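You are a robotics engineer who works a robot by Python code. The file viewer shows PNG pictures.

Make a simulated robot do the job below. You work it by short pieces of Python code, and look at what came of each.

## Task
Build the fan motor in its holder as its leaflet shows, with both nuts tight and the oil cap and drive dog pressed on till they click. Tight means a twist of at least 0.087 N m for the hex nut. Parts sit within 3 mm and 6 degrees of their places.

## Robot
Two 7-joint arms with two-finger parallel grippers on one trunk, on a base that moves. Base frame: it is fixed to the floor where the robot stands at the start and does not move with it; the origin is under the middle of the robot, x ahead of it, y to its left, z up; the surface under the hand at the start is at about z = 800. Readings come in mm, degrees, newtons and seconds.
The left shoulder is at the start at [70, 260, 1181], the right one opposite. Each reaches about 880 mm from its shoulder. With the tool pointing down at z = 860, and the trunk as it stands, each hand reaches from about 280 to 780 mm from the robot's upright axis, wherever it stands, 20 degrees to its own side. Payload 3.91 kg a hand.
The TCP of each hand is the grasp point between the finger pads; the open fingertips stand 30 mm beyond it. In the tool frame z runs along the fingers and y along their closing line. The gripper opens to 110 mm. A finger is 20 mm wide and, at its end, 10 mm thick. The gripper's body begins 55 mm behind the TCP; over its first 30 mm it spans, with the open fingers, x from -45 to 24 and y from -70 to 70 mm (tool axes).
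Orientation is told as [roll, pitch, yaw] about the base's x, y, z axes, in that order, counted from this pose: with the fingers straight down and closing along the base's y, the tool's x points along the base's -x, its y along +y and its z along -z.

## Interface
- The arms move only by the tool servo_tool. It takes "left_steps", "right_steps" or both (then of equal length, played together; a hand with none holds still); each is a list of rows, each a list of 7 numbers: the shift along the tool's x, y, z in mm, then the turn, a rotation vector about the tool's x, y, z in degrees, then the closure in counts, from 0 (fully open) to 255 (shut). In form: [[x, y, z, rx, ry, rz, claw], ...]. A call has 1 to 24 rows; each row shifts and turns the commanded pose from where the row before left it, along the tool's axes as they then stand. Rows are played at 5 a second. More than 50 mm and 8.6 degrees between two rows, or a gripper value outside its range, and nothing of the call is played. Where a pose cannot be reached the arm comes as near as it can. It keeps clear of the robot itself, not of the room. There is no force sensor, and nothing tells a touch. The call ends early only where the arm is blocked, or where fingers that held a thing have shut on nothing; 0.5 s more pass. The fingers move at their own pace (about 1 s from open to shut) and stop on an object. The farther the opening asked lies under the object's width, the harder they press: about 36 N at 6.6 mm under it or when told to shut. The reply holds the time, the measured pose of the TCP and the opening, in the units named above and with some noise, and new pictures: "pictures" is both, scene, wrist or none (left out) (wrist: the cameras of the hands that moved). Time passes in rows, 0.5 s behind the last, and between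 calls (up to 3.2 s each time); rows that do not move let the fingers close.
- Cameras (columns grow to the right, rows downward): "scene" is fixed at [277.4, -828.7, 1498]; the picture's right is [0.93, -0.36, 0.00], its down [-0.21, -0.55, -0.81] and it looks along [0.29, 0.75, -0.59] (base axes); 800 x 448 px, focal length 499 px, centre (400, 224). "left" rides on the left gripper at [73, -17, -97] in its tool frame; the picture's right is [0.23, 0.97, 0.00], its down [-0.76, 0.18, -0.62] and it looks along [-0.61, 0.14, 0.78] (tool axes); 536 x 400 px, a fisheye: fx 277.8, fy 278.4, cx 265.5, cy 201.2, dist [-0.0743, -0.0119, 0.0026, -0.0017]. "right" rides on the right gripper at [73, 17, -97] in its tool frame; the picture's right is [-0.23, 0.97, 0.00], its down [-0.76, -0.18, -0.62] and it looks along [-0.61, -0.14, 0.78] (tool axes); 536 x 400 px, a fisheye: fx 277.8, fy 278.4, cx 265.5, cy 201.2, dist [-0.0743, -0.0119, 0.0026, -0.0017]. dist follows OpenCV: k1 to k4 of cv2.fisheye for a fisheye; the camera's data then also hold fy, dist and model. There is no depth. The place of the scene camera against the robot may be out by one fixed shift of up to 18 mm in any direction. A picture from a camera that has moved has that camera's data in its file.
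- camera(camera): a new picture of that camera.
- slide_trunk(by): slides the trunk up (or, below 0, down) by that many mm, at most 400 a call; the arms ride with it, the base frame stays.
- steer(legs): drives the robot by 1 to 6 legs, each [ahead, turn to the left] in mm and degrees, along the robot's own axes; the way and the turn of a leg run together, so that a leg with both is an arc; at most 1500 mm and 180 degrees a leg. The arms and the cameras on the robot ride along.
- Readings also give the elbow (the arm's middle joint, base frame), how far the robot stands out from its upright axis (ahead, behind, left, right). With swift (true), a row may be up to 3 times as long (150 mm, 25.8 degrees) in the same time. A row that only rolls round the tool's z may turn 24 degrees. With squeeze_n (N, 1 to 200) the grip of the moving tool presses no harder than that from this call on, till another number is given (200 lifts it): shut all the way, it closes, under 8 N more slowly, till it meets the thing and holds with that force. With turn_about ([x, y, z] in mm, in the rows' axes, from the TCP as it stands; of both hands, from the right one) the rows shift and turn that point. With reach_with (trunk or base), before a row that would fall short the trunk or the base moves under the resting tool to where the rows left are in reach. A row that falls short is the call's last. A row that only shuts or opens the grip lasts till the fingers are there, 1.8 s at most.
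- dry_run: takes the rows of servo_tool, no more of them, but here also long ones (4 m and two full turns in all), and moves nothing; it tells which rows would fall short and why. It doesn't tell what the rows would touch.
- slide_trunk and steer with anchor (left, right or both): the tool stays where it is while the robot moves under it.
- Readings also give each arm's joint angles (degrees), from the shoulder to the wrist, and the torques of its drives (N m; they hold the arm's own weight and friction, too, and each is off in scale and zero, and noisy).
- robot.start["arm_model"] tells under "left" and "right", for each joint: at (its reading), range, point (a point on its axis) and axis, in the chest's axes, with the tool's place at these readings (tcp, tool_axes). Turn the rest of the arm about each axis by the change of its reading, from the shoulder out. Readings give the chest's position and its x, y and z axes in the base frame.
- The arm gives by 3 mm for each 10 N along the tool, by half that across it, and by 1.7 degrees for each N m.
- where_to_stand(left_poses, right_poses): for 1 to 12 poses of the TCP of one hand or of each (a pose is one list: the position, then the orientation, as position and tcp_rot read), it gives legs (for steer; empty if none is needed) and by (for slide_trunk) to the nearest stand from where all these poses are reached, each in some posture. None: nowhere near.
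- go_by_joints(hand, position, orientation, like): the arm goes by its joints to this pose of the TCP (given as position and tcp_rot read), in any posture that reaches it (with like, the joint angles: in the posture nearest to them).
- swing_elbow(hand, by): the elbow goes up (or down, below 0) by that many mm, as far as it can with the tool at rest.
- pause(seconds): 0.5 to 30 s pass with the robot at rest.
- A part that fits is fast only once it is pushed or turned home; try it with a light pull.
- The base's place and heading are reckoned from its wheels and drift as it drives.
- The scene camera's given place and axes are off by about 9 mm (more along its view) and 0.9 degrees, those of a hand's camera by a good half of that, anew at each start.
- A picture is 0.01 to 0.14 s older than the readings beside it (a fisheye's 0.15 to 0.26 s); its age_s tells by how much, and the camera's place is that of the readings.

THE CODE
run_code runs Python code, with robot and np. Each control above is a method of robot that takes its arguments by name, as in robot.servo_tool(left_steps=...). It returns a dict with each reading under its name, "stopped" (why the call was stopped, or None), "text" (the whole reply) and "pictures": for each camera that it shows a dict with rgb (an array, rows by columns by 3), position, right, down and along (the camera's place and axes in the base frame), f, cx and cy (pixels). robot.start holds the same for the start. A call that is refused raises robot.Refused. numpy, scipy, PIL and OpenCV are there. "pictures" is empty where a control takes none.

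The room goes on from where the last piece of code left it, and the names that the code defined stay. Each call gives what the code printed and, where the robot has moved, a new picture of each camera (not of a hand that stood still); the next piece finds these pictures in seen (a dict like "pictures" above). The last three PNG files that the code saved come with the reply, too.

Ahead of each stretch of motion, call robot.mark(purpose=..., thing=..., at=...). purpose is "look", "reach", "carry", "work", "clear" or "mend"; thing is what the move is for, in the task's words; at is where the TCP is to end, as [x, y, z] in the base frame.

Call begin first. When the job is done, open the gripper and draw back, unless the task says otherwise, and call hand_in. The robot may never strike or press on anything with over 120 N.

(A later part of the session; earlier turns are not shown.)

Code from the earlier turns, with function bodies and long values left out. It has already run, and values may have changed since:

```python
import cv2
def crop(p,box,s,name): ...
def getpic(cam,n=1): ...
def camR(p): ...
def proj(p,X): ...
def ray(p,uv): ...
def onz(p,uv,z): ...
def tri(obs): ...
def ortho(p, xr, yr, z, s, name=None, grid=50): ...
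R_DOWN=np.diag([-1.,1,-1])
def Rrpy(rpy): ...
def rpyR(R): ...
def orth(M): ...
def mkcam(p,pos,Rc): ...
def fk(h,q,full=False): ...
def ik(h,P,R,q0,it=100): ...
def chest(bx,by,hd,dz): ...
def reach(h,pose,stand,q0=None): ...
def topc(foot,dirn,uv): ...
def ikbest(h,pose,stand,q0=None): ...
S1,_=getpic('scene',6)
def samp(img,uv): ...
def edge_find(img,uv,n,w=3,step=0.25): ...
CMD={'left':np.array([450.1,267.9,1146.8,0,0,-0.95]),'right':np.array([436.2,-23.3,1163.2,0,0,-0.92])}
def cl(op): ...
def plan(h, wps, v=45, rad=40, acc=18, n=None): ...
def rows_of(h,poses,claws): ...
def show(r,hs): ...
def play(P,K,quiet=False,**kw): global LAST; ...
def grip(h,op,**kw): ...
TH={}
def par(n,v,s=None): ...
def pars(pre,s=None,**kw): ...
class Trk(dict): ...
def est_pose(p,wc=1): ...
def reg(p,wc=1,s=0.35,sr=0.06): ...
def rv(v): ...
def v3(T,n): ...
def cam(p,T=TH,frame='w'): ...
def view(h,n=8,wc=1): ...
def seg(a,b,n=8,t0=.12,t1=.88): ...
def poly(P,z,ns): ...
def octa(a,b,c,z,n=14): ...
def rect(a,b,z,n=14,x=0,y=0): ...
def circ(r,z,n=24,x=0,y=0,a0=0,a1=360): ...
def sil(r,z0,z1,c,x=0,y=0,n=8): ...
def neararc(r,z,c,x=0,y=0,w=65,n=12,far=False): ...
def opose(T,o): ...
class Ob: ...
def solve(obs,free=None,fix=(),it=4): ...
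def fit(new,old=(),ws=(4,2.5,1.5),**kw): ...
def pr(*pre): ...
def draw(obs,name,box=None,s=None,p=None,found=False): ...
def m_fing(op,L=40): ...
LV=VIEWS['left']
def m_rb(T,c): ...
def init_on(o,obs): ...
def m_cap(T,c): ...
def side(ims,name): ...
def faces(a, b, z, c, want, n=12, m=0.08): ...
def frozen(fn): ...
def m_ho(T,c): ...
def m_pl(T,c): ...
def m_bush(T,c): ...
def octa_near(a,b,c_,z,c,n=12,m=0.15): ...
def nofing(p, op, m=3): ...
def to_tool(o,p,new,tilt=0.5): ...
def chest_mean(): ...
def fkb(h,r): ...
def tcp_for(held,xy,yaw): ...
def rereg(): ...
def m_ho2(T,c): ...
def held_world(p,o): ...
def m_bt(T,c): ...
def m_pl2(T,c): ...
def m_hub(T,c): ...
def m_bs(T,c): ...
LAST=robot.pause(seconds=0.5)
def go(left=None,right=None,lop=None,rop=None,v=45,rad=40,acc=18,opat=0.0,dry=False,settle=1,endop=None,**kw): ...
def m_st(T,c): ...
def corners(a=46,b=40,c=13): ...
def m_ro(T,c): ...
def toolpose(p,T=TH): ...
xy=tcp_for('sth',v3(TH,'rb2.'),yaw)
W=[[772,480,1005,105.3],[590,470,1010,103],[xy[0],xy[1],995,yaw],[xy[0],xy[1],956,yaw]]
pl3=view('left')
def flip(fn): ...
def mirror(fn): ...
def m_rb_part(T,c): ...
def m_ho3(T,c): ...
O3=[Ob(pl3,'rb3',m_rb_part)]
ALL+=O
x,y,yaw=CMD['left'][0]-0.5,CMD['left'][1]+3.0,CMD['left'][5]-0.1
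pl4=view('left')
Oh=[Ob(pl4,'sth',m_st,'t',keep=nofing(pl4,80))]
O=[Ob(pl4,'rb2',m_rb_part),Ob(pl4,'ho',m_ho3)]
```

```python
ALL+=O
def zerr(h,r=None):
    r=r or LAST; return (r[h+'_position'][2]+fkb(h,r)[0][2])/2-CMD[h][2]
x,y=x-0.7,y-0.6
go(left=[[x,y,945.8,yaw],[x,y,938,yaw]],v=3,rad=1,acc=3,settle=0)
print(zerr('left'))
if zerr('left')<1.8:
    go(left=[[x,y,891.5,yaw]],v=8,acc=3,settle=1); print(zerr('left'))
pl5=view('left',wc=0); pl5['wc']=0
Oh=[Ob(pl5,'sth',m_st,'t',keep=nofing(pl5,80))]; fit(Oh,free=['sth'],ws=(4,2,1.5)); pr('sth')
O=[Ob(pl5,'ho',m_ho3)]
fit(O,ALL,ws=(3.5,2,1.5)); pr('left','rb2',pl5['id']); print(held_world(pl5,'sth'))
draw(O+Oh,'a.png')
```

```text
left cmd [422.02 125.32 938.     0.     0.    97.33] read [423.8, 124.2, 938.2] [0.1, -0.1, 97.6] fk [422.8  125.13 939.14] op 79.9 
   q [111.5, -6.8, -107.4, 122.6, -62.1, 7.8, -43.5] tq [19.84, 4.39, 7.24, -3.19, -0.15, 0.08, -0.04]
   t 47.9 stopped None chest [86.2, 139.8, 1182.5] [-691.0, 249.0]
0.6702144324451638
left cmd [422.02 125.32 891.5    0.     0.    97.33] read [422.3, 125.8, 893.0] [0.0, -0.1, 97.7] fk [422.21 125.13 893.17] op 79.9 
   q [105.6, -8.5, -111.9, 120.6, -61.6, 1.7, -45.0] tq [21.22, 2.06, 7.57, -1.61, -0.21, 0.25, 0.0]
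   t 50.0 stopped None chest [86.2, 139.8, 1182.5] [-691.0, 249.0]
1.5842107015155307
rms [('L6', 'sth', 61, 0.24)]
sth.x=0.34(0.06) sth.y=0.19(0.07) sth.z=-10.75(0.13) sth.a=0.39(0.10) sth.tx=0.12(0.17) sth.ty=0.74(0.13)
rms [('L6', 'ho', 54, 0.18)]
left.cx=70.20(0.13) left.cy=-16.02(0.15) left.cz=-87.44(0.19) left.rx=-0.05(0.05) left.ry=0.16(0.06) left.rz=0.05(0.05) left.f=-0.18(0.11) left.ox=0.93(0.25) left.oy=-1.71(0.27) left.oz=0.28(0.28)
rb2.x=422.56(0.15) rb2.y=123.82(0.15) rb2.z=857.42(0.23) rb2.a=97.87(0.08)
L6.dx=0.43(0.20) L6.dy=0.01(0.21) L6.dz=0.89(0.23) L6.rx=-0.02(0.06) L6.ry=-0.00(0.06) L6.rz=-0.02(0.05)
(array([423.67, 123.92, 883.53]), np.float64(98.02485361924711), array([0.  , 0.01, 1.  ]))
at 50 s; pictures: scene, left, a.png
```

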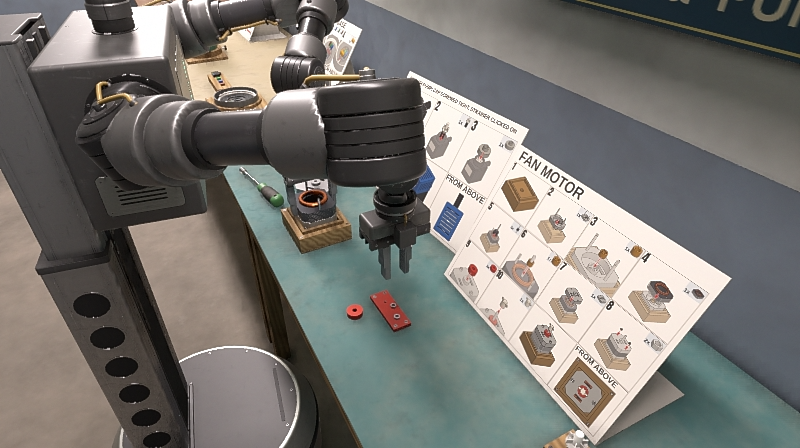

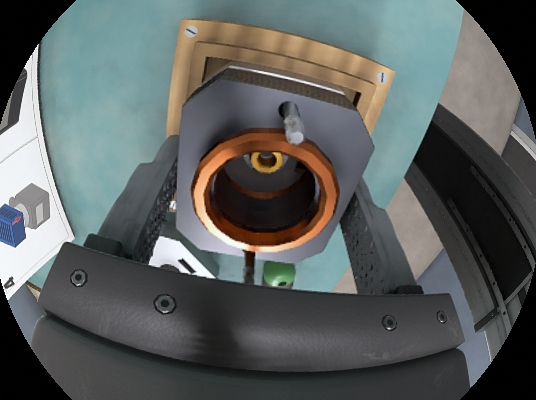

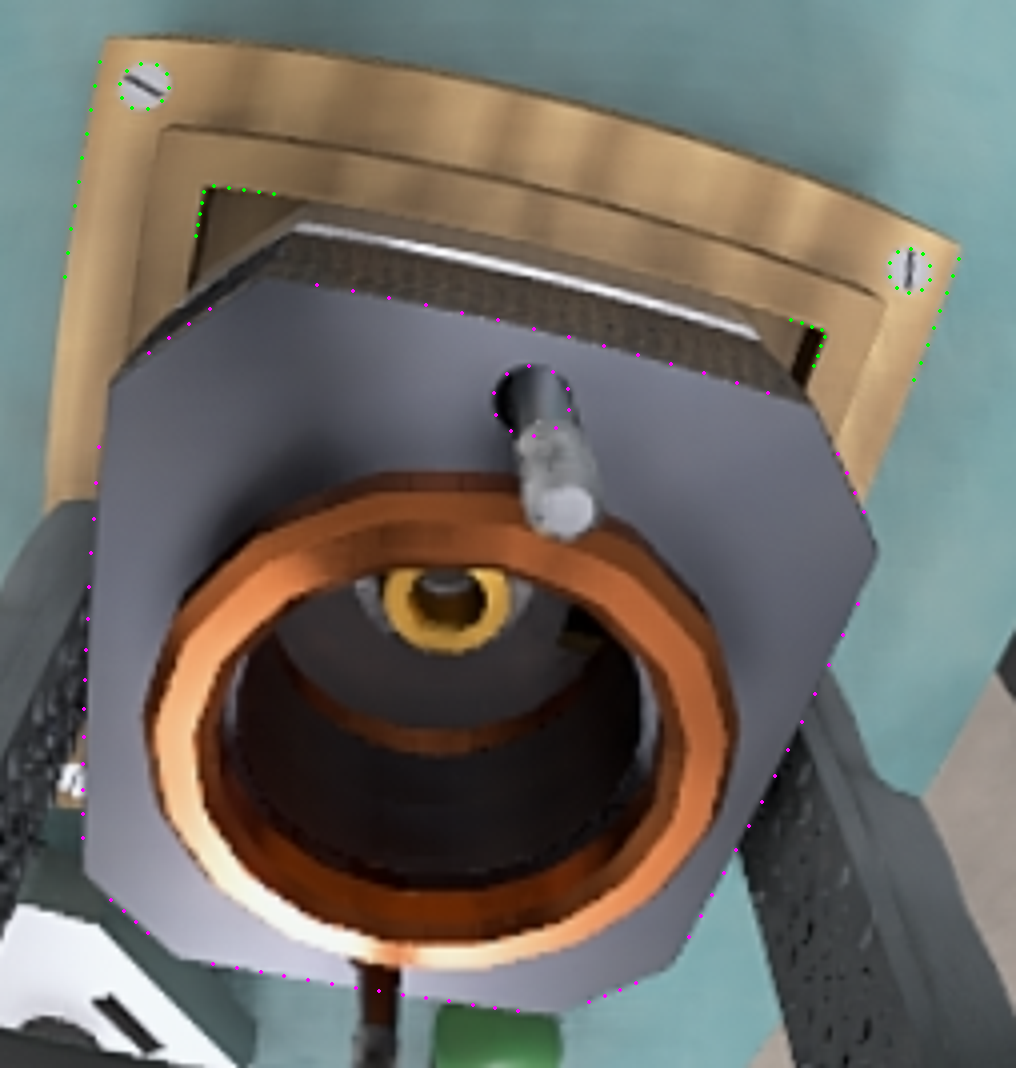

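```python
ALL+=O
Pp=[np.array([x-0.4,y,z,0,0,yaw]) for z in (890,888.5,888.5,888.5,888.5,888.5,888.5)]
play({'left':Pp},{'left':[255,255,255,cl(98),cl(98),cl(98),cl(98)]})
pl6=view('left')
pars('st2.',x=423.2,y=123.8,z=881.4,a=98)
def m_st0(T,c): return octa(T['S.a'],T['S.b'],T['S.c'],0)
def m_st1(T,c):
    C=octa(T['S.a'],T['S.b'],T['S.c'],0); return C[[0,1,12,13]+list(range(14,len(C)))]
O=[Ob(pl6,'ho',m_ho3),Ob(pl6,'st2',m_st1,keep=nofing(pl6,98))]
fit(O,ALL,ws=(3.5,2,1.5)); ALL+=O; pr('left','rb2','st2',pl6['id'])
pars('b1t.',x=422.6,y=123.8); par('b1t.z',856.7,0.4)
Ob_=[Ob(pl6,'b1t',lambda T,c:neararc(T['U.r'],0,c,far=True,w=105,n=20))]; fit(Ob_,free=['b1t']); pr('b1t')
draw(O+Ob_,'a.png')
# rotor
def m_shaft(T,c): return np.vstack([sil(T['Q.sr'],8,T['Q.sh']-6,c)])
pars('ro.',x=511,y=438,z=875.5)
Or=[Ob(p,'ro',m_ro,gmin=4) for p in (LV[0],LV[1],LV[2])]; fit(Or,ALL); pr('ro.','Q.')
side([draw([o,Ob(o.p,'ro',m_shaft),Ob(o.p,'ro',lambda T,c:circ(3,T['Q.sh'],8)),Ob(o.p,'ro',lambda T,c:neararc(T['Q.r'],-T['Q.h'],c))],None,s=7) for o in Or],'b.png')
crop(S1,(280,105,345,180),12,'c.png')
```

```text
left cmd [421.62 125.32 888.5    0.     0.    97.33] read [421.6, 125.3, 889.3] [-0.1, -0.2, 97.6] fk [422.5  124.85 890.48] op 97.8 
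   q [105.3, -8.7, -112.2, 120.4, -61.6, 1.3, -45.0] tq [19.08, 2.18, 5.09, -1.23, -0.15, -0.09, 0.0]
   t 51.9 stopped None chest [85.6, 139.9, 1182.5] [-691.0, 249.0]
rms [('L7', 'ho', 55, 0.19), ('L7', 'st2', 51, 0.21)]
left.cx=70.22(0.13) left.cy=-16.04(0.14) left.cz=-87.41(0.19) left.rx=-0.06(0.05) left.ry=0.14(0.06) left.rz=0.05(0.05) left.f=-0.19(0.10) left.ox=0.88(0.23) left.oy=-1.69(0.25) left.oz=0.22(0.26)
rb2.x=422.56(0.15) rb2.y=123.82(0.15) rb2.z=857.42(0.23) rb2.a=97.87(0.08)
st2.x=422.63(0.17) st2.y=124.18(0.25) st2.z=880.79(0.28) st2.a=97.72(0.14)
L7.dx=-0.16(0.18) L7.dy=0.10(0.18) L7.dz=-0.17(0.21) L7.rx=0.02(0.06) L7.ry=0.01(0.06) L7.rz=0.01(0.05)
rms [('L7', 'b1t', 20, 0.19)]
b1t.x=423.09(0.11) b1t.y=122.93(0.26) b1t.z=856.57(0.38)
rms [('L0', 'ro', 23, 0.3), ('L1', 'ro', 19, 0.28), ('L2', 'ro', 16, 0.17)]
ro.x=510.81(0.33) ro.y=437.61(0.37) ro.z=879.09(0.59)
Q.r=21.02(0.16) Q.sr=4.00(-1.00) Q.sh=64.00(-1.00) Q.h=22.00(-1.00)
at 52 s; pictures: scene, left, a.png, b.png, c.png
```

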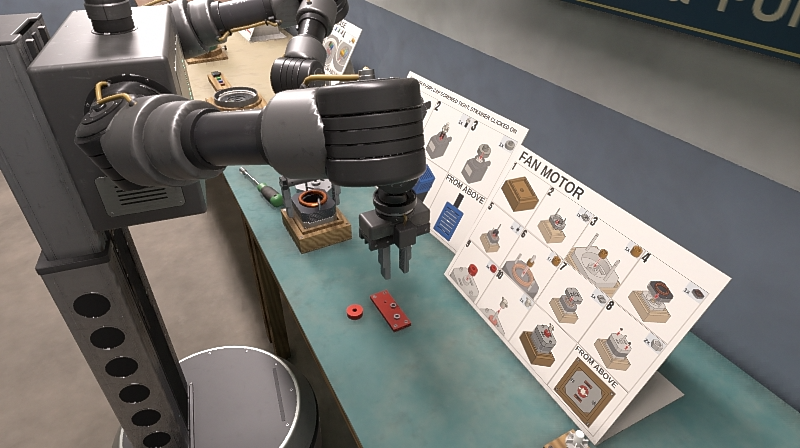

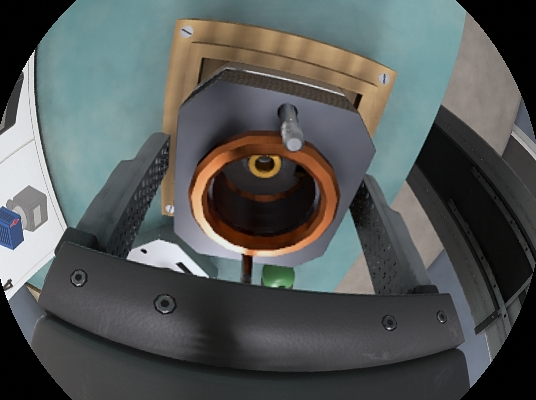

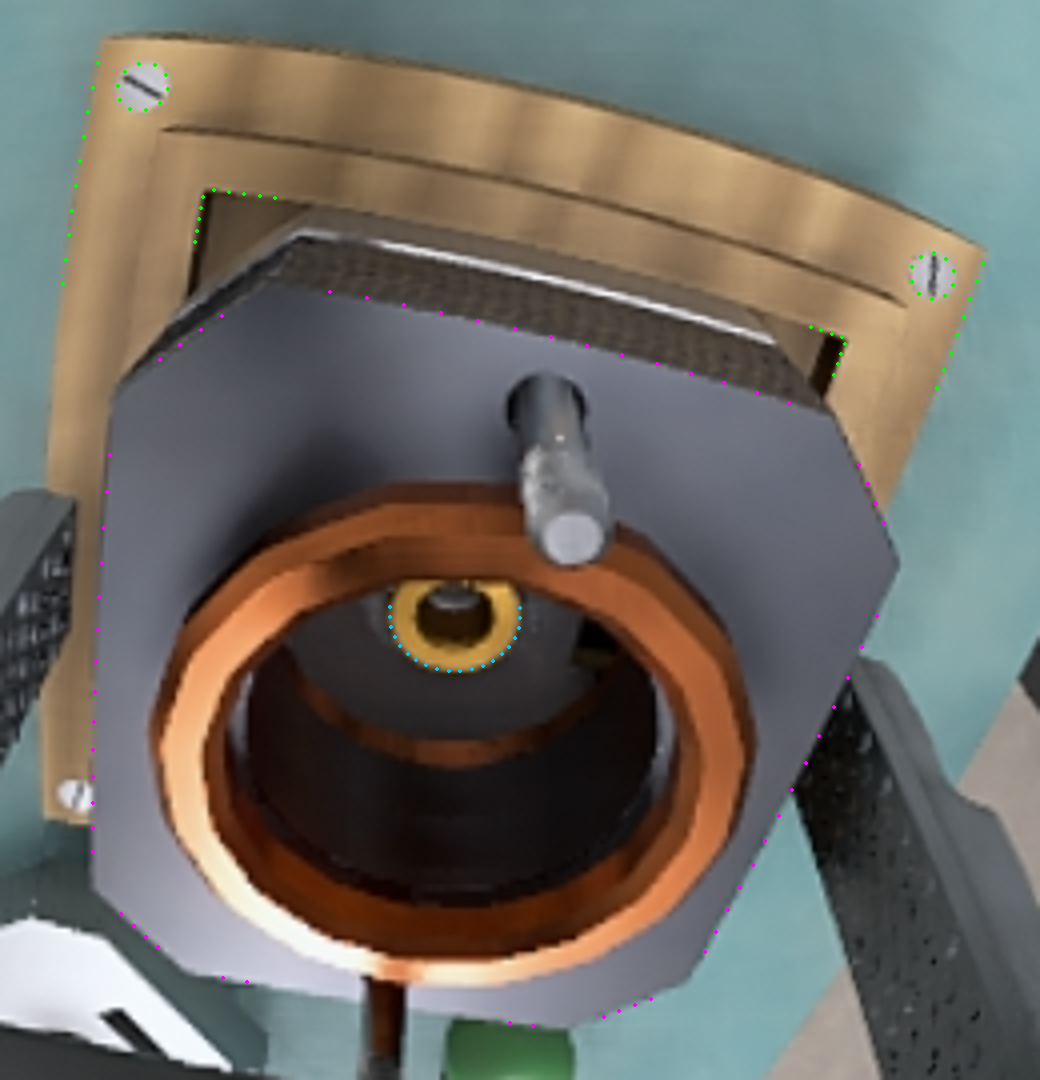

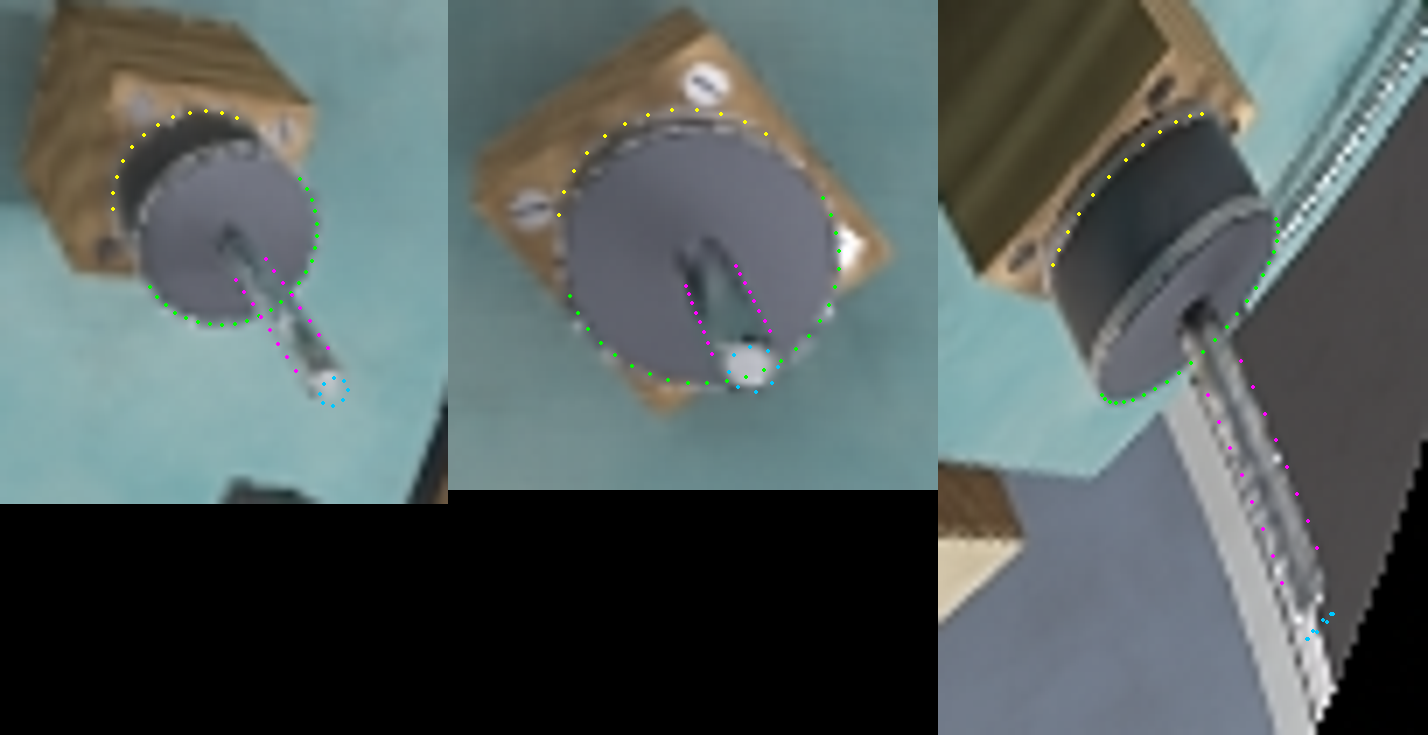

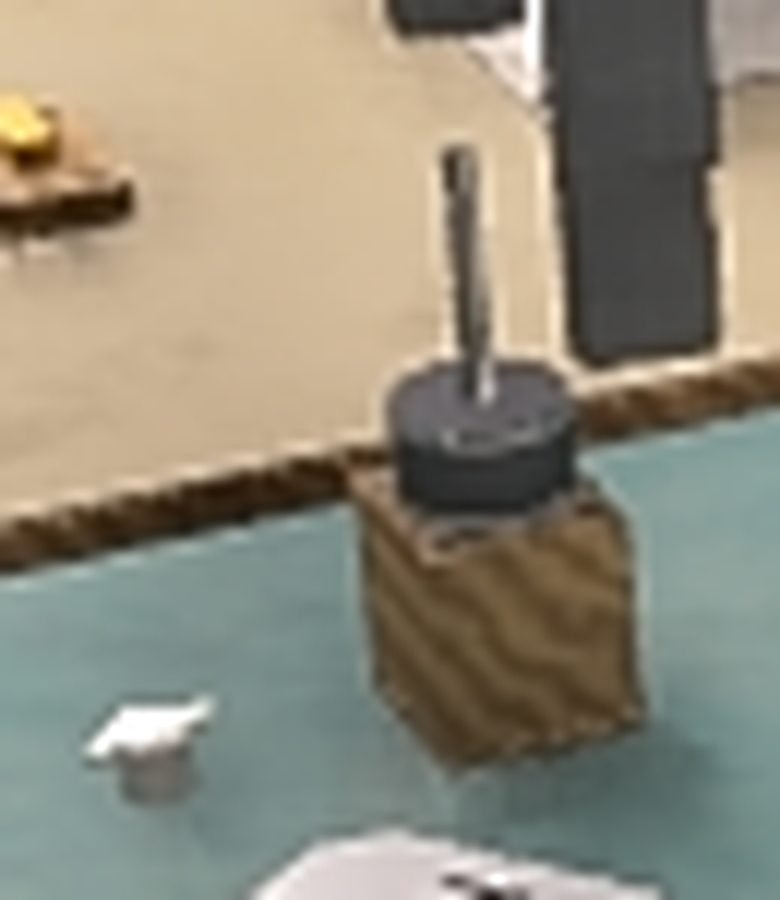

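```python
ALL+=Or
def Lc(xy): return [xy[0]-TH['left.ox'],xy[1]-TH['left.oy']]
rx,ry=Lc((511,437))
W=[[x-0.4,y,990,yaw],[rx,ry,1000,97.5],[rx,ry,975,97.5]]
go(left=W,dry=True)
robot.mark(purpose="reach",thing="rotor",at=[rx,ry,940])
go(left=W,lop=32,opat=0.4,rad=[45,22,0],acc=12,settle=2)
pl7=view('left')
pars('ro.',1.5,tx=0,ty=0); pars('Q.',2,tr=3,sh=62)
def m_ro2(T,c): return np.vstack([circ(T['Q.r'],0,36),circ(T['Q.tr'],T['Q.sh'],12)])
draw([Ob(pl7,'ro',m_ro2),Ob(pl7,'ro',m_shaft)],'a.png',box=(210,60,340,220))
```

```text
13 every row is in reach
left cmd [510.12 438.69 975.     0.     0.    97.5 ] read [509.0, 438.8, 977.1] [0.1, 0.0, 97.5] fk [509.37 437.54 978.36] op 31.9 
   q [119.6, 45.7, -118.9, 129.6, -71.9, 11.3, -91.1] tq [17.65, -3.41, 5.58, -2.17, -0.1, -0.04, 0.08]
   t 55.2 stopped None chest [85.4, 140.3, 1182.0] [-691.0, 249.0]
at 55 s; pictures: scene, left, a.png
```

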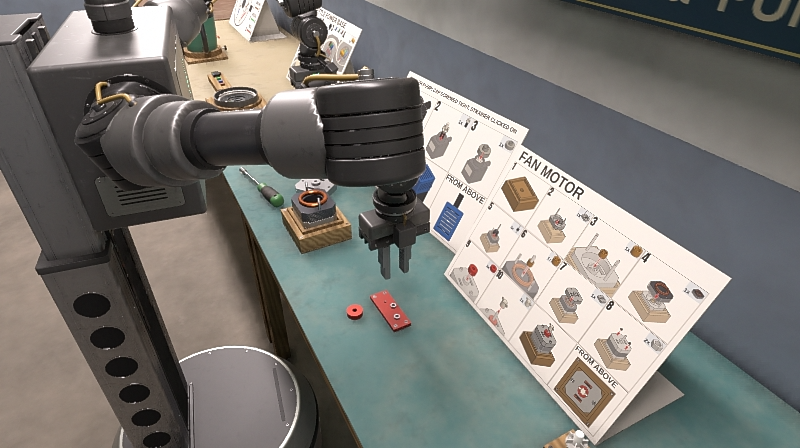

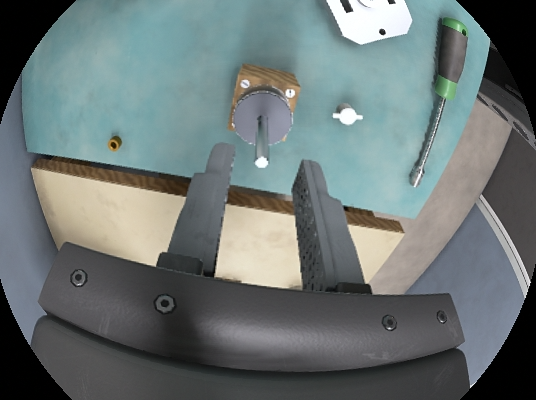

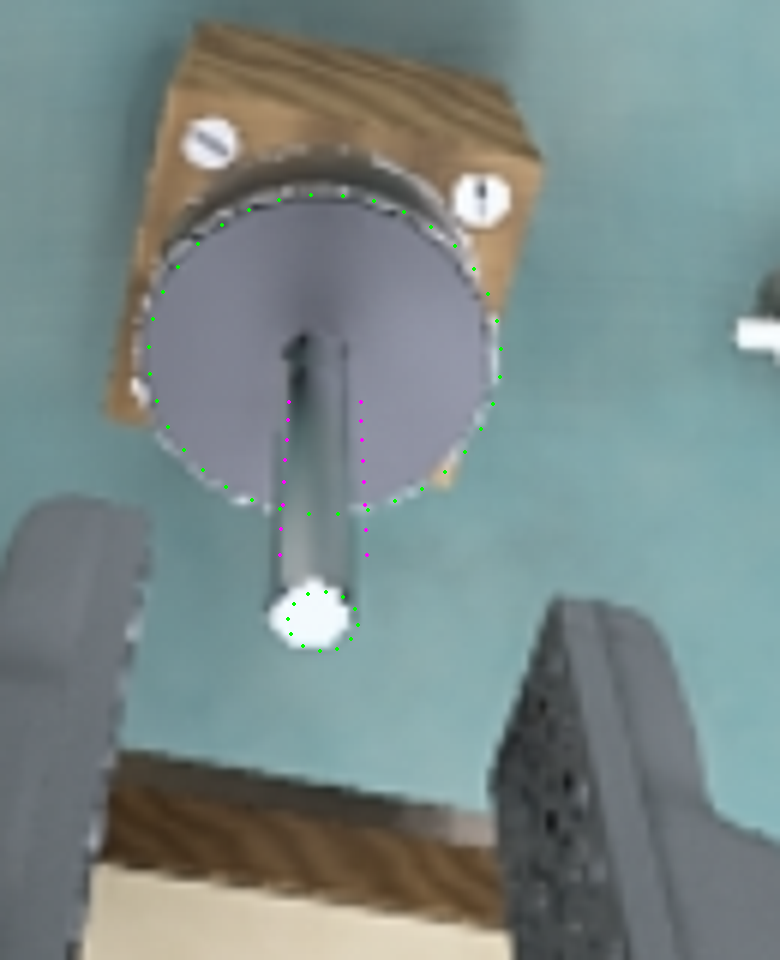

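```python
pl7['wc']=0; rereg()
for o in Or:
    T=Trk(TH); o.uv(T); o.used=sorted(T.used)
pars('ro.',0.3,tx=0,ty=0)
O=[Ob(pl7,'ro',m_ro2),Ob(pl7,'b2',m_bt),Ob(LV[1],'ro',lambda T,c:circ(T['Q.tr'],T['Q.sh'],12))]
fit(O,ALL,ws=(3,2,1.5)); ALL+=O; pr('left','ro.','Q.','b2',pl7['id'])
P_=toolpose(pl7)[0]; print(P_)
rx,ry=CMD['left'][:2]+(v3(TH,'ro.')[:2]-P_[:2])-np.array([0.3,0.3])
go(left=[[rx,ry,965,97.5],[rx,ry,940,97.5]],v=15,rad=5,acc=8,settle=1)
pl8=view('left')
O=[Ob(pl8,'ro',m_ro2,keep=nofing(pl8,32))]; fit(O,ALL,ws=(4,2,1.5)); ALL+=O; pr('ro.','Q.',pl8['id'])
to_tool('ro',pl8,'roh',0.5); pr('roh')
if abs(TH['roh.x'])<2 and abs(TH['roh.y'])<0.8:
    grip('left',0)
    pl9=view('left')
    Oh=[Ob(pl9,'roh',m_ro2,'t',keep=nofing(pl9,8,1))]; fit(Oh,free=['roh'],ws=(3,2,1.5)); pr('roh')
    draw(Oh,'b.png',box=(200,80,340,250))
draw(O,'a.png',box=(200,80,340,250))
```

```text
rms [('L8', 'ro', 35, 0.45), ('L8', 'b2', 34, 0.28), ('L1', 'ro', 12, 0.49)]
left.cx=70.25(0.12) left.cy=-16.01(0.13) left.cz=-87.37(0.18) left.rx=-0.06(0.04) left.ry=0.13(0.06) left.rz=0.07(0.05) left.f=-0.19(0.10) left.ox=0.89(0.23) left.oy=-1.71(0.25) left.oz=0.25(0.26)
ro.x=511.19(0.29) ro.y=437.22(0.33) ro.z=878.94(0.55) ro.tx=0.04(0.22) ro.ty=0.12(0.13)
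Q.r=21.53(0.09) Q.sr=4.00(-1.00) Q.sh=62.93(0.57) Q.h=22.00(-1.00) Q.tr=3.07(0.07)
b2.x=659.47(0.38) b2.y=544.24(0.40) b2.z=806.72(0.49)
L8.dx=-0.55(0.23) L8.dy=-0.07(0.24) L8.dz=-0.23(0.30) L8.rx=-0.02(0.05) L8.ry=0.04(0.05) L8.rz=-0.02(0.05)
[509.97 436.38 977.61]
left cmd [511.03 439.23 940.     0.     0.    97.5 ] read [511.2, 439.0, 941.4] [0.1, 0.0, 97.5] fk [511.44 439.27 941.17] op 31.9 
   q [114.9, 45.3, -121.4, 128.3, -69.2, 5.7, -92.2] tq [18.09, -3.84, 5.44, -2.03, -0.17, 0.03, -0.07]
   t 56.6 stopped None chest [85.6, 140.0, 1182.8] [-691.0, 249.0]
rms [('L9', 'ro', 27, 0.52)]
ro.x=511.42(0.28) ro.y=437.47(0.32) ro.z=878.46(0.53) ro.tx=0.01(0.20) ro.ty=-0.16(0.11)
Q.r=21.51(0.08) Q.sr=4.00(-1.00) Q.sh=61.94(0.47) Q.h=22.00(-1.00) Q.tr=3.08(0.06)
L9.dx=-0.33(0.20) L9.dy=0.17(0.23) L9.dz=0.49(0.29) L9.rx=-0.03(0.06) L9.ry=0.02(0.06) L9.rz=-0.00(0.06)
roh.x=-0.07(-1.00) roh.y=0.05(-1.00) roh.z=-63.13(-1.00) roh.tx=0.00(-1.00) roh.ty=0.00(-1.00)
left cmd [511.03 439.23 940.     0.     0.    97.5 ] read [511.2, 439.0, 941.1] [0.1, 0.1, 97.5] fk [511.01 439.28 940.59] op 7.4 
   q [114.8, 45.3, -121.4, 128.3, -69.2, 5.7, -92.3] tq [17.88, -4.51, 6.05, -2.02, -0.08, -0.25, 0.06]
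   t 57.4 stopped None chest [85.5, 140.1, 1182.8] [-691.0, 249.0]
rms [('L10', 'roh', 21, 0.39)]
roh.x=-0.43(0.24) roh.y=-0.19(0.09) roh.z=-61.53(0.65) roh.tx=-0.02(0.48) roh.ty=-0.20(0.35)
at 57 s; pictures: scene, left, b.png, a.png
```

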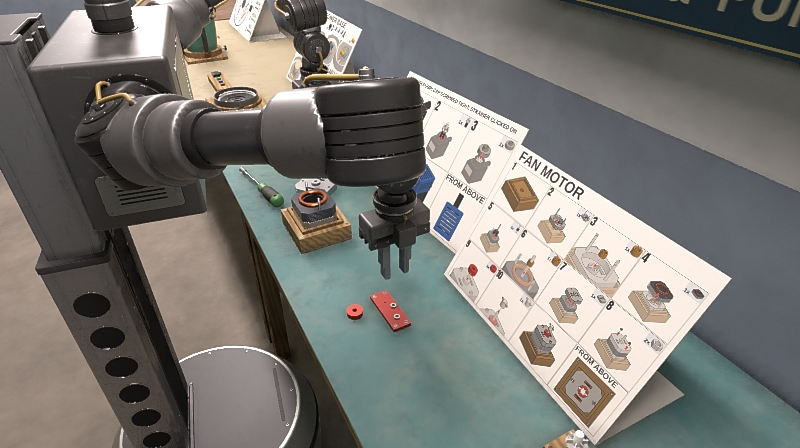

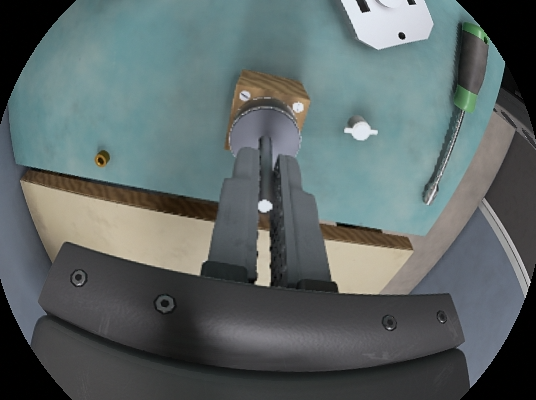

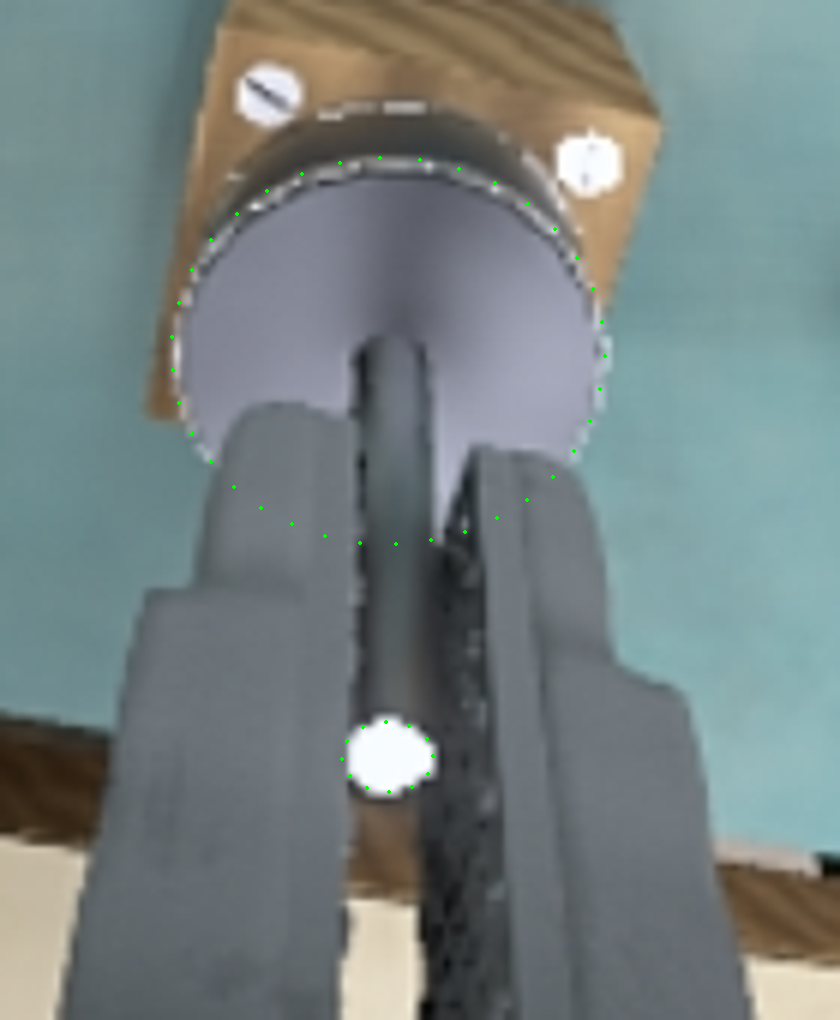

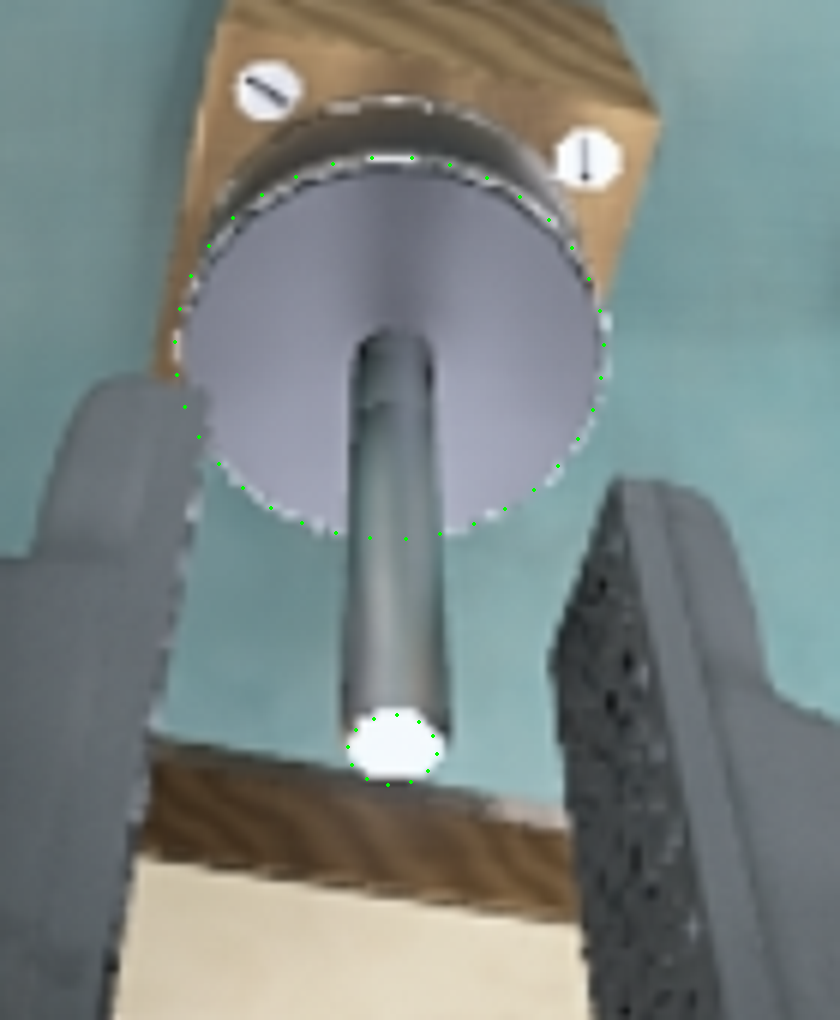

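```python
yaw=97.5
xy=Lc(tcp_for('roh',(422.9,123.3),yaw)); print(xy)
W=[[rx,ry,1000,yaw],[rx,ry,1064,yaw],[xy[0],xy[1],1064,yaw],[xy[0],xy[1],1008,yaw]]
go(left=W,dry=True)
robot.mark(purpose="carry",thing="rotor into the stator and lower bush",at=[xy[0],xy[1],942])
go(left=W,v=[20,35,45,20],rad=[0,32,28,0],acc=9,settle=2)
pl10=view('left')
Oh=[Ob(pl10,'roh',m_ro2,'t',keep=nofing(pl10,8,1))]; par('roh.z',-62.3,0.4); fit(Oh,free=['roh'],ws=(3,2,1.5)); pr('roh')
def hull_mask(p,X,base=None,m=3):
    M=np.zeros((400,536),np.uint8); cv2.fillConvexPoly(M,cv2.convexHull(proj(cam(p,TH,'t'),X@R_DOWN).round().astype(np.int32)),1); M=cv2.dilate(M,np.ones((2*m+1,2*m+1),np.uint8))
    return lambda uv: (M[np.clip(uv[:,1].round().astype(int),0,399),np.clip(uv[:,0].round().astype(int),0,535)]==0)&(base(uv) if base else True)
ROX=np.vstack([circ(22,-62)[:,:3],circ(22,-87)[:,:3]])
kp=hull_mask(pl10,ROX,nofing(pl10,8))
O=[Ob(pl10,'ho',m_ho3),Ob(pl10,'st2',m_st0,keep=kp)]
fit(O,ALL,ws=(3,2,1.5)); ALL+=O; pr('st2',pl10['id']); print(held_world(pl10,'roh'))
draw(O+Oh,'a.png')
S3,_=getpic('scene',4); crop(S3,(275,165,360,260),10,'b.png')
```

```text
[np.float64(421.788811286269), np.float64(125.4414706785241)]
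14 every row is in reach
left cmd [ 421.79  125.44 1008.      0.      0.     97.5 ] read [420.4, 124.8, 1009.0] [0.1, 0.0, 97.5] fk [ 421.05  125.04 1008.95] op 7.4 
   q [121.8, -4.1, -102.8, 123.7, -59.7, 18.3, -42.4] tq [18.77, 4.74, 5.71, -4.62, -0.17, 0.03, -0.02]
   t 61.4 stopped None chest [85.8, 140.0, 1182.5] [-691.0, 249.0]
rms [('L11', 'roh', 22, 0.32)]
roh.x=-0.33(0.13) roh.y=0.02(0.10) roh.z=-62.52(0.34) roh.tx=0.26(0.35) roh.ty=0.19(0.23)
rms [('L11', 'ho', 55, 0.22), ('L11', 'st2', 47, 0.44)]
st2.x=422.75(0.17) st2.y=124.04(0.23) st2.z=880.98(0.27) st2.a=97.72(0.13)
L11.dx=-0.46(0.20) L11.dy=0.06(0.21) L11.dz=-0.59(0.24) L11.rx=-0.01(0.05) L11.ry=0.02(0.05) L11.rz=-0.00(0.05)
(array([421.4 , 123.31, 945.87]), np.float64(97.54687658814429), array([0.01, 0.  , 1.  ]))
at 61 s; pictures: scene, left, a.png, b.png
```

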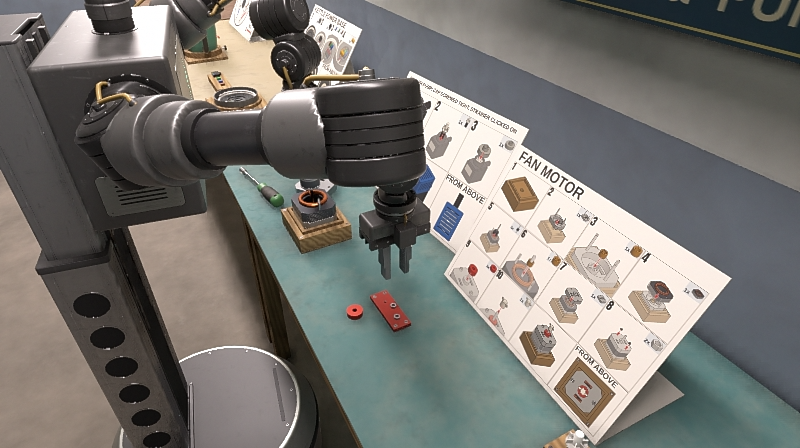

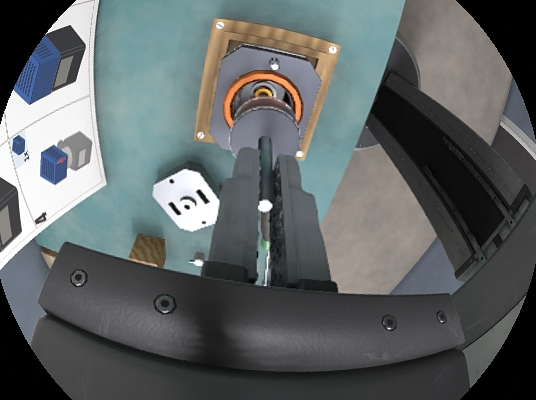

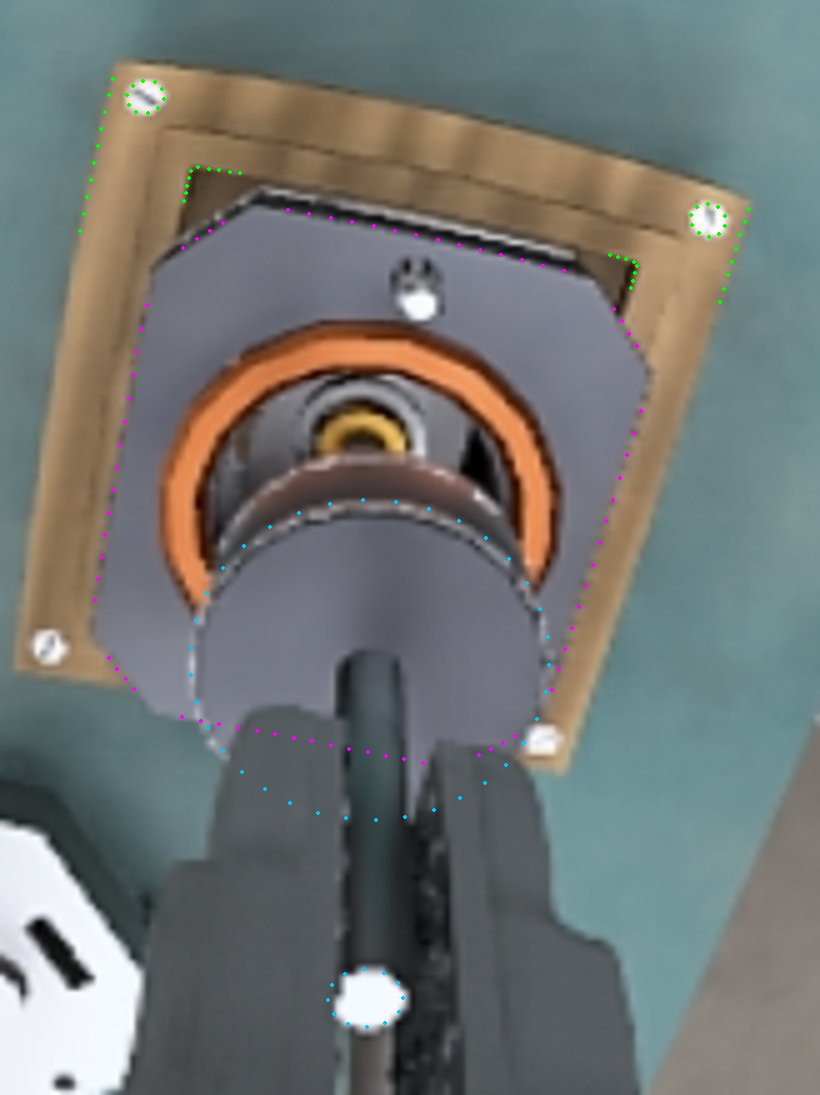

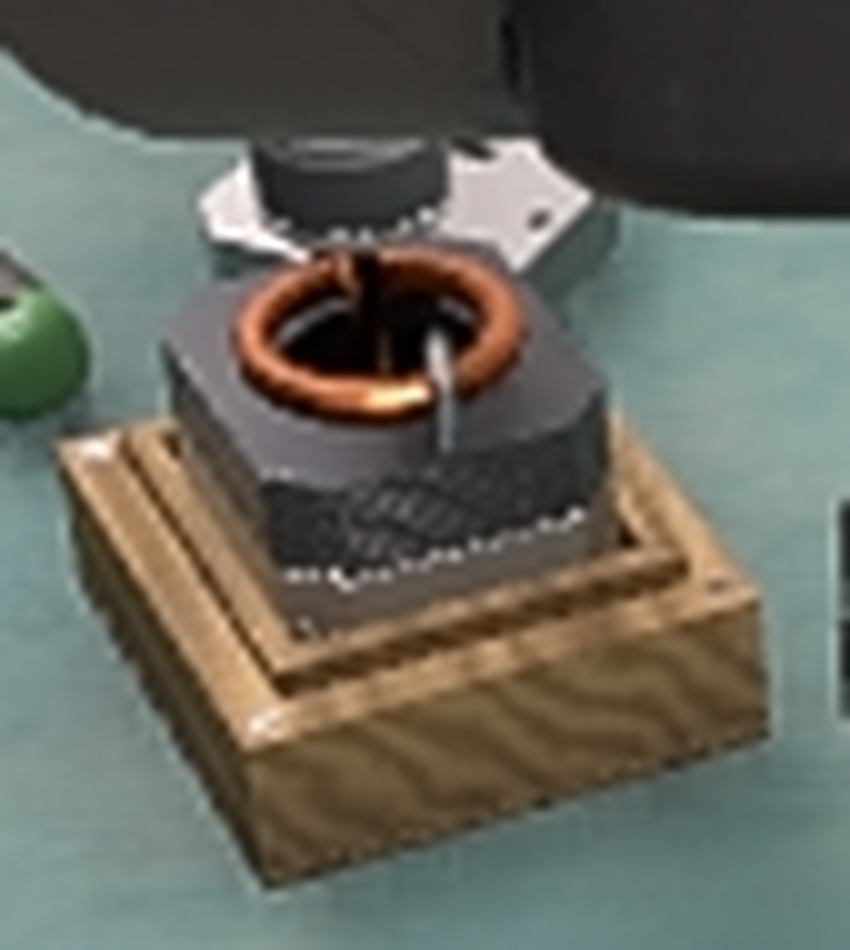

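```python
x,y=CMD['left'][0]+0.9,CMD['left'][1]-0.1
go(left=[[x,y,998,yaw]],v=5,acc=4,settle=1)
pl11=view('left')
Oh=[Ob(pl11,'roh',m_ro2,'t',keep=nofing(pl11,8,1))]; fit(Oh,free=['roh'],ws=(3,2,1.5)); pr('roh')
O=[Ob(pl11,'ho',m_ho3),Ob(pl11,'st2',m_st0,keep=kp)]
fit(O,ALL,ws=(3,2,1.5)); ALL+=O; pr('st2',pl11['id']); hw=held_world(pl11,'roh'); print(hw)
Ob2=[Ob(p,'b1t',lambda T,c:neararc(T['U.r'],0,c,w=75,n=14)) for p in (pl10,)]; fit(Ob2,Ob_,free=['b1t'],ws=(2,1.5)); pr('b1t')
draw(O+Oh,'a.png')
```

```text
left cmd [422.69 125.34 998.     0.     0.    97.5 ] read [422.8, 124.6, 999.3] [0.1, 0.0, 97.5] fk [ 423.33  124.44 1000.23] op 7.4 
   q [120.7, -4.5, -103.7, 123.3, -59.7, 17.1, -42.9] tq [17.55, 4.14, 5.72, -5.0, -0.22, -0.16, 0.0]
   t 62.6 stopped None chest [85.8, 139.9, 1182.5] [-691.0, 249.0]
rms [('L12', 'roh', 23, 0.29)]
roh.x=-0.28(0.13) roh.y=0.06(0.09) roh.z=-62.65(0.32) roh.tx=0.14(0.44) roh.ty=0.06(0.25)
rms [('L12', 'ho', 55, 0.23), ('L12', 'st2', 52, 0.27)]
st2.x=422.78(0.16) st2.y=123.97(0.23) st2.z=881.05(0.27) st2.a=97.70(0.11)
L12.dx=-0.11(0.19) L12.dy=0.29(0.19) L12.dz=0.03(0.22) L12.rx=0.01(0.05) L12.ry=-0.01(0.05) L12.rz=0.01(0.05)
(array([423.57, 123.23, 936.66]), np.float64(97.53264582389423), array([0., 0., 1.]))
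rms [('L11', 'b1t', 14, 0.27)]
b1t.x=422.97(0.09) b1t.y=123.38(0.17) b1t.z=856.12(0.28)
at 63 s; pictures: scene, left, a.png
```

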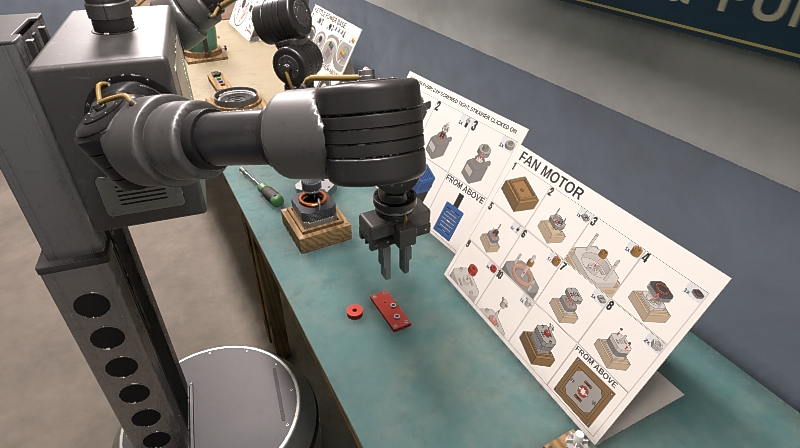

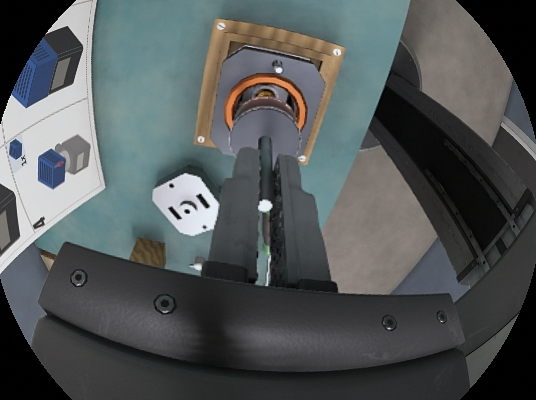

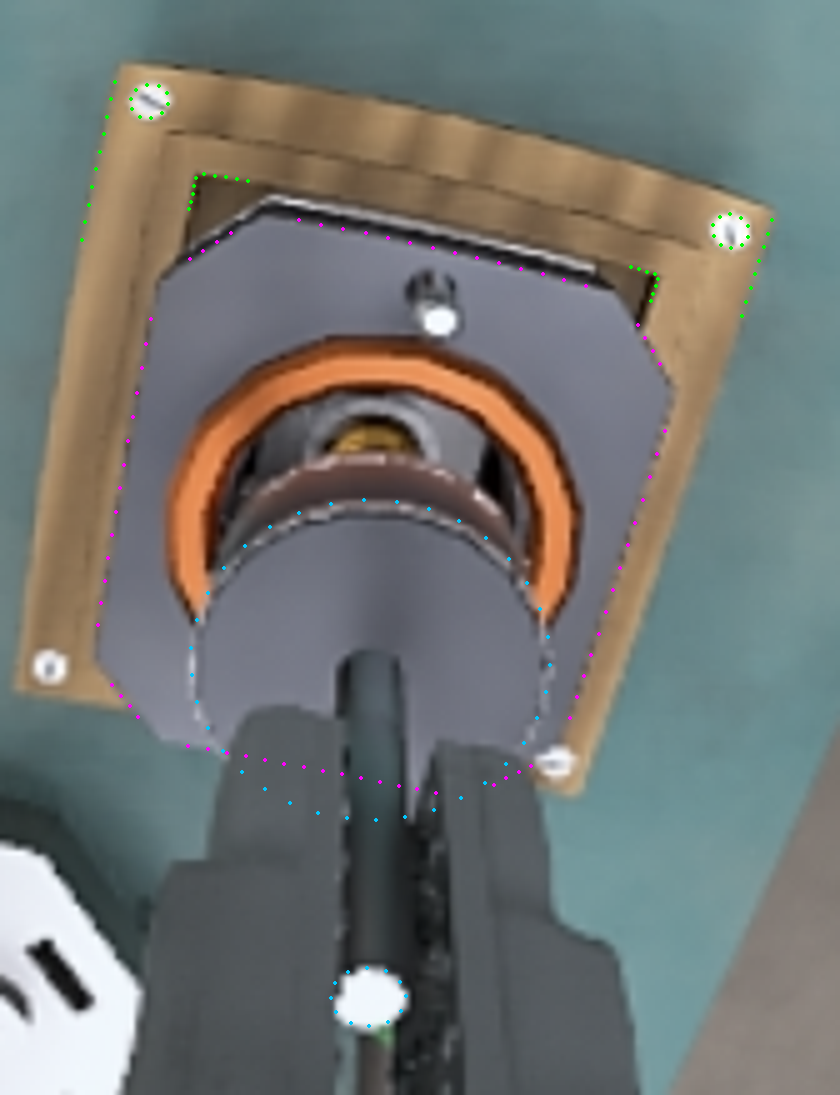

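```python
x,y=x-0.5,y+0.15
for (dx,z) in ((0,986),(-0.3,963),(-0.5,941)):
    go(left=[[x+dx,y,z,yaw]],v=5,acc=4,settle=0); e=zerr('left'); print(e)
    if e>3: break
pl12=view('left',wc=0); pl12['wc']=0
Oh=[Ob(pl12,'roh',m_ro2,'t',keep=nofing(pl12,8,1))]; fit(Oh,free=['roh'],ws=(2,1.5)); pr('roh')
O=[Ob(pl12,'ho',m_ho3),Ob(pl12,'st2',m_st0,keep=kp)]
fit(O,ALL,ws=(3,2,1.5)); ALL+=O; pr('st2',pl12['id']); hw=held_world(pl12,'roh'); print(hw)
draw(O+Oh,'a.png')
```

```text
left cmd [422.19 125.49 986.     0.     0.    97.5 ] read [421.6, 125.3, 985.9] [0.0, 0.1, 97.5] fk [422.32 125.2  986.68] op 7.4 
   q [119.1, -5.1, -104.8, 123.7, -59.6, 14.8, -42.5] tq [18.09, 4.34, 6.65, -4.05, -0.18, 0.28, 0.0]
   t 63.8 stopped None chest [85.8, 139.9, 1182.5] [-691.0, 249.0]
0.2921764574108465
left cmd [421.89 125.49 963.     0.     0.    97.5 ] read [422.1, 124.9, 964.3] [-0.1, 0.1, 97.6] fk [422.16 124.91 964.02] op 7.4 
   q [116.3, -6.2, -106.8, 123.6, -59.5, 11.2, -42.5] tq [17.3, 4.69, 5.58, -2.29, -0.2, 0.61, 0.06]
   t 65.2 stopped None chest [85.9, 139.6, 1182.5] [-691.0, 249.0]
1.160769744817344
left cmd [421.69 125.49 941.     0.     0.    97.5 ] read [422.4, 124.5, 945.0] [-0.3, 0.2, 97.6] fk [422.29 125.27 944.94] op 7.4 
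   q [113.9, -7.0, -108.6, 123.3, -59.4, 8.3, -42.8] tq [15.42, 2.97, 3.07, -1.18, -0.13, 0.64, 0.02]
   t 66.7 stopped None chest [86.0, 140.0, 1181.3] [-691.0, 249.0]
3.9706657923509283
rms [('L13', 'roh', 20, 0.54)]
roh.x=-0.47(0.16) roh.y=-0.16(0.10) roh.z=-62.21(0.32) roh.tx=-0.04(0.46) roh.ty=-0.08(0.26)
rms [('L13', 'ho', 55, 0.15), ('L13', 'st2', 53, 0.2)]
st2.x=422.78(0.16) st2.y=123.96(0.22) st2.z=881.03(0.27) st2.a=97.77(0.10)
L13.dx=-0.30(0.15) L13.dy=-0.05(0.15) L13.dz=-0.09(0.18) L13.rx=0.02(0.05) L13.ry=0.01(0.05) L13.rz=-0.01(0.05)
(array([423.27, 122.73, 882.51]), np.float64(97.57523739911626), array([-0.01,  0.  ,  1.  ]))
at 67 s; pictures: scene, left, a.png
```

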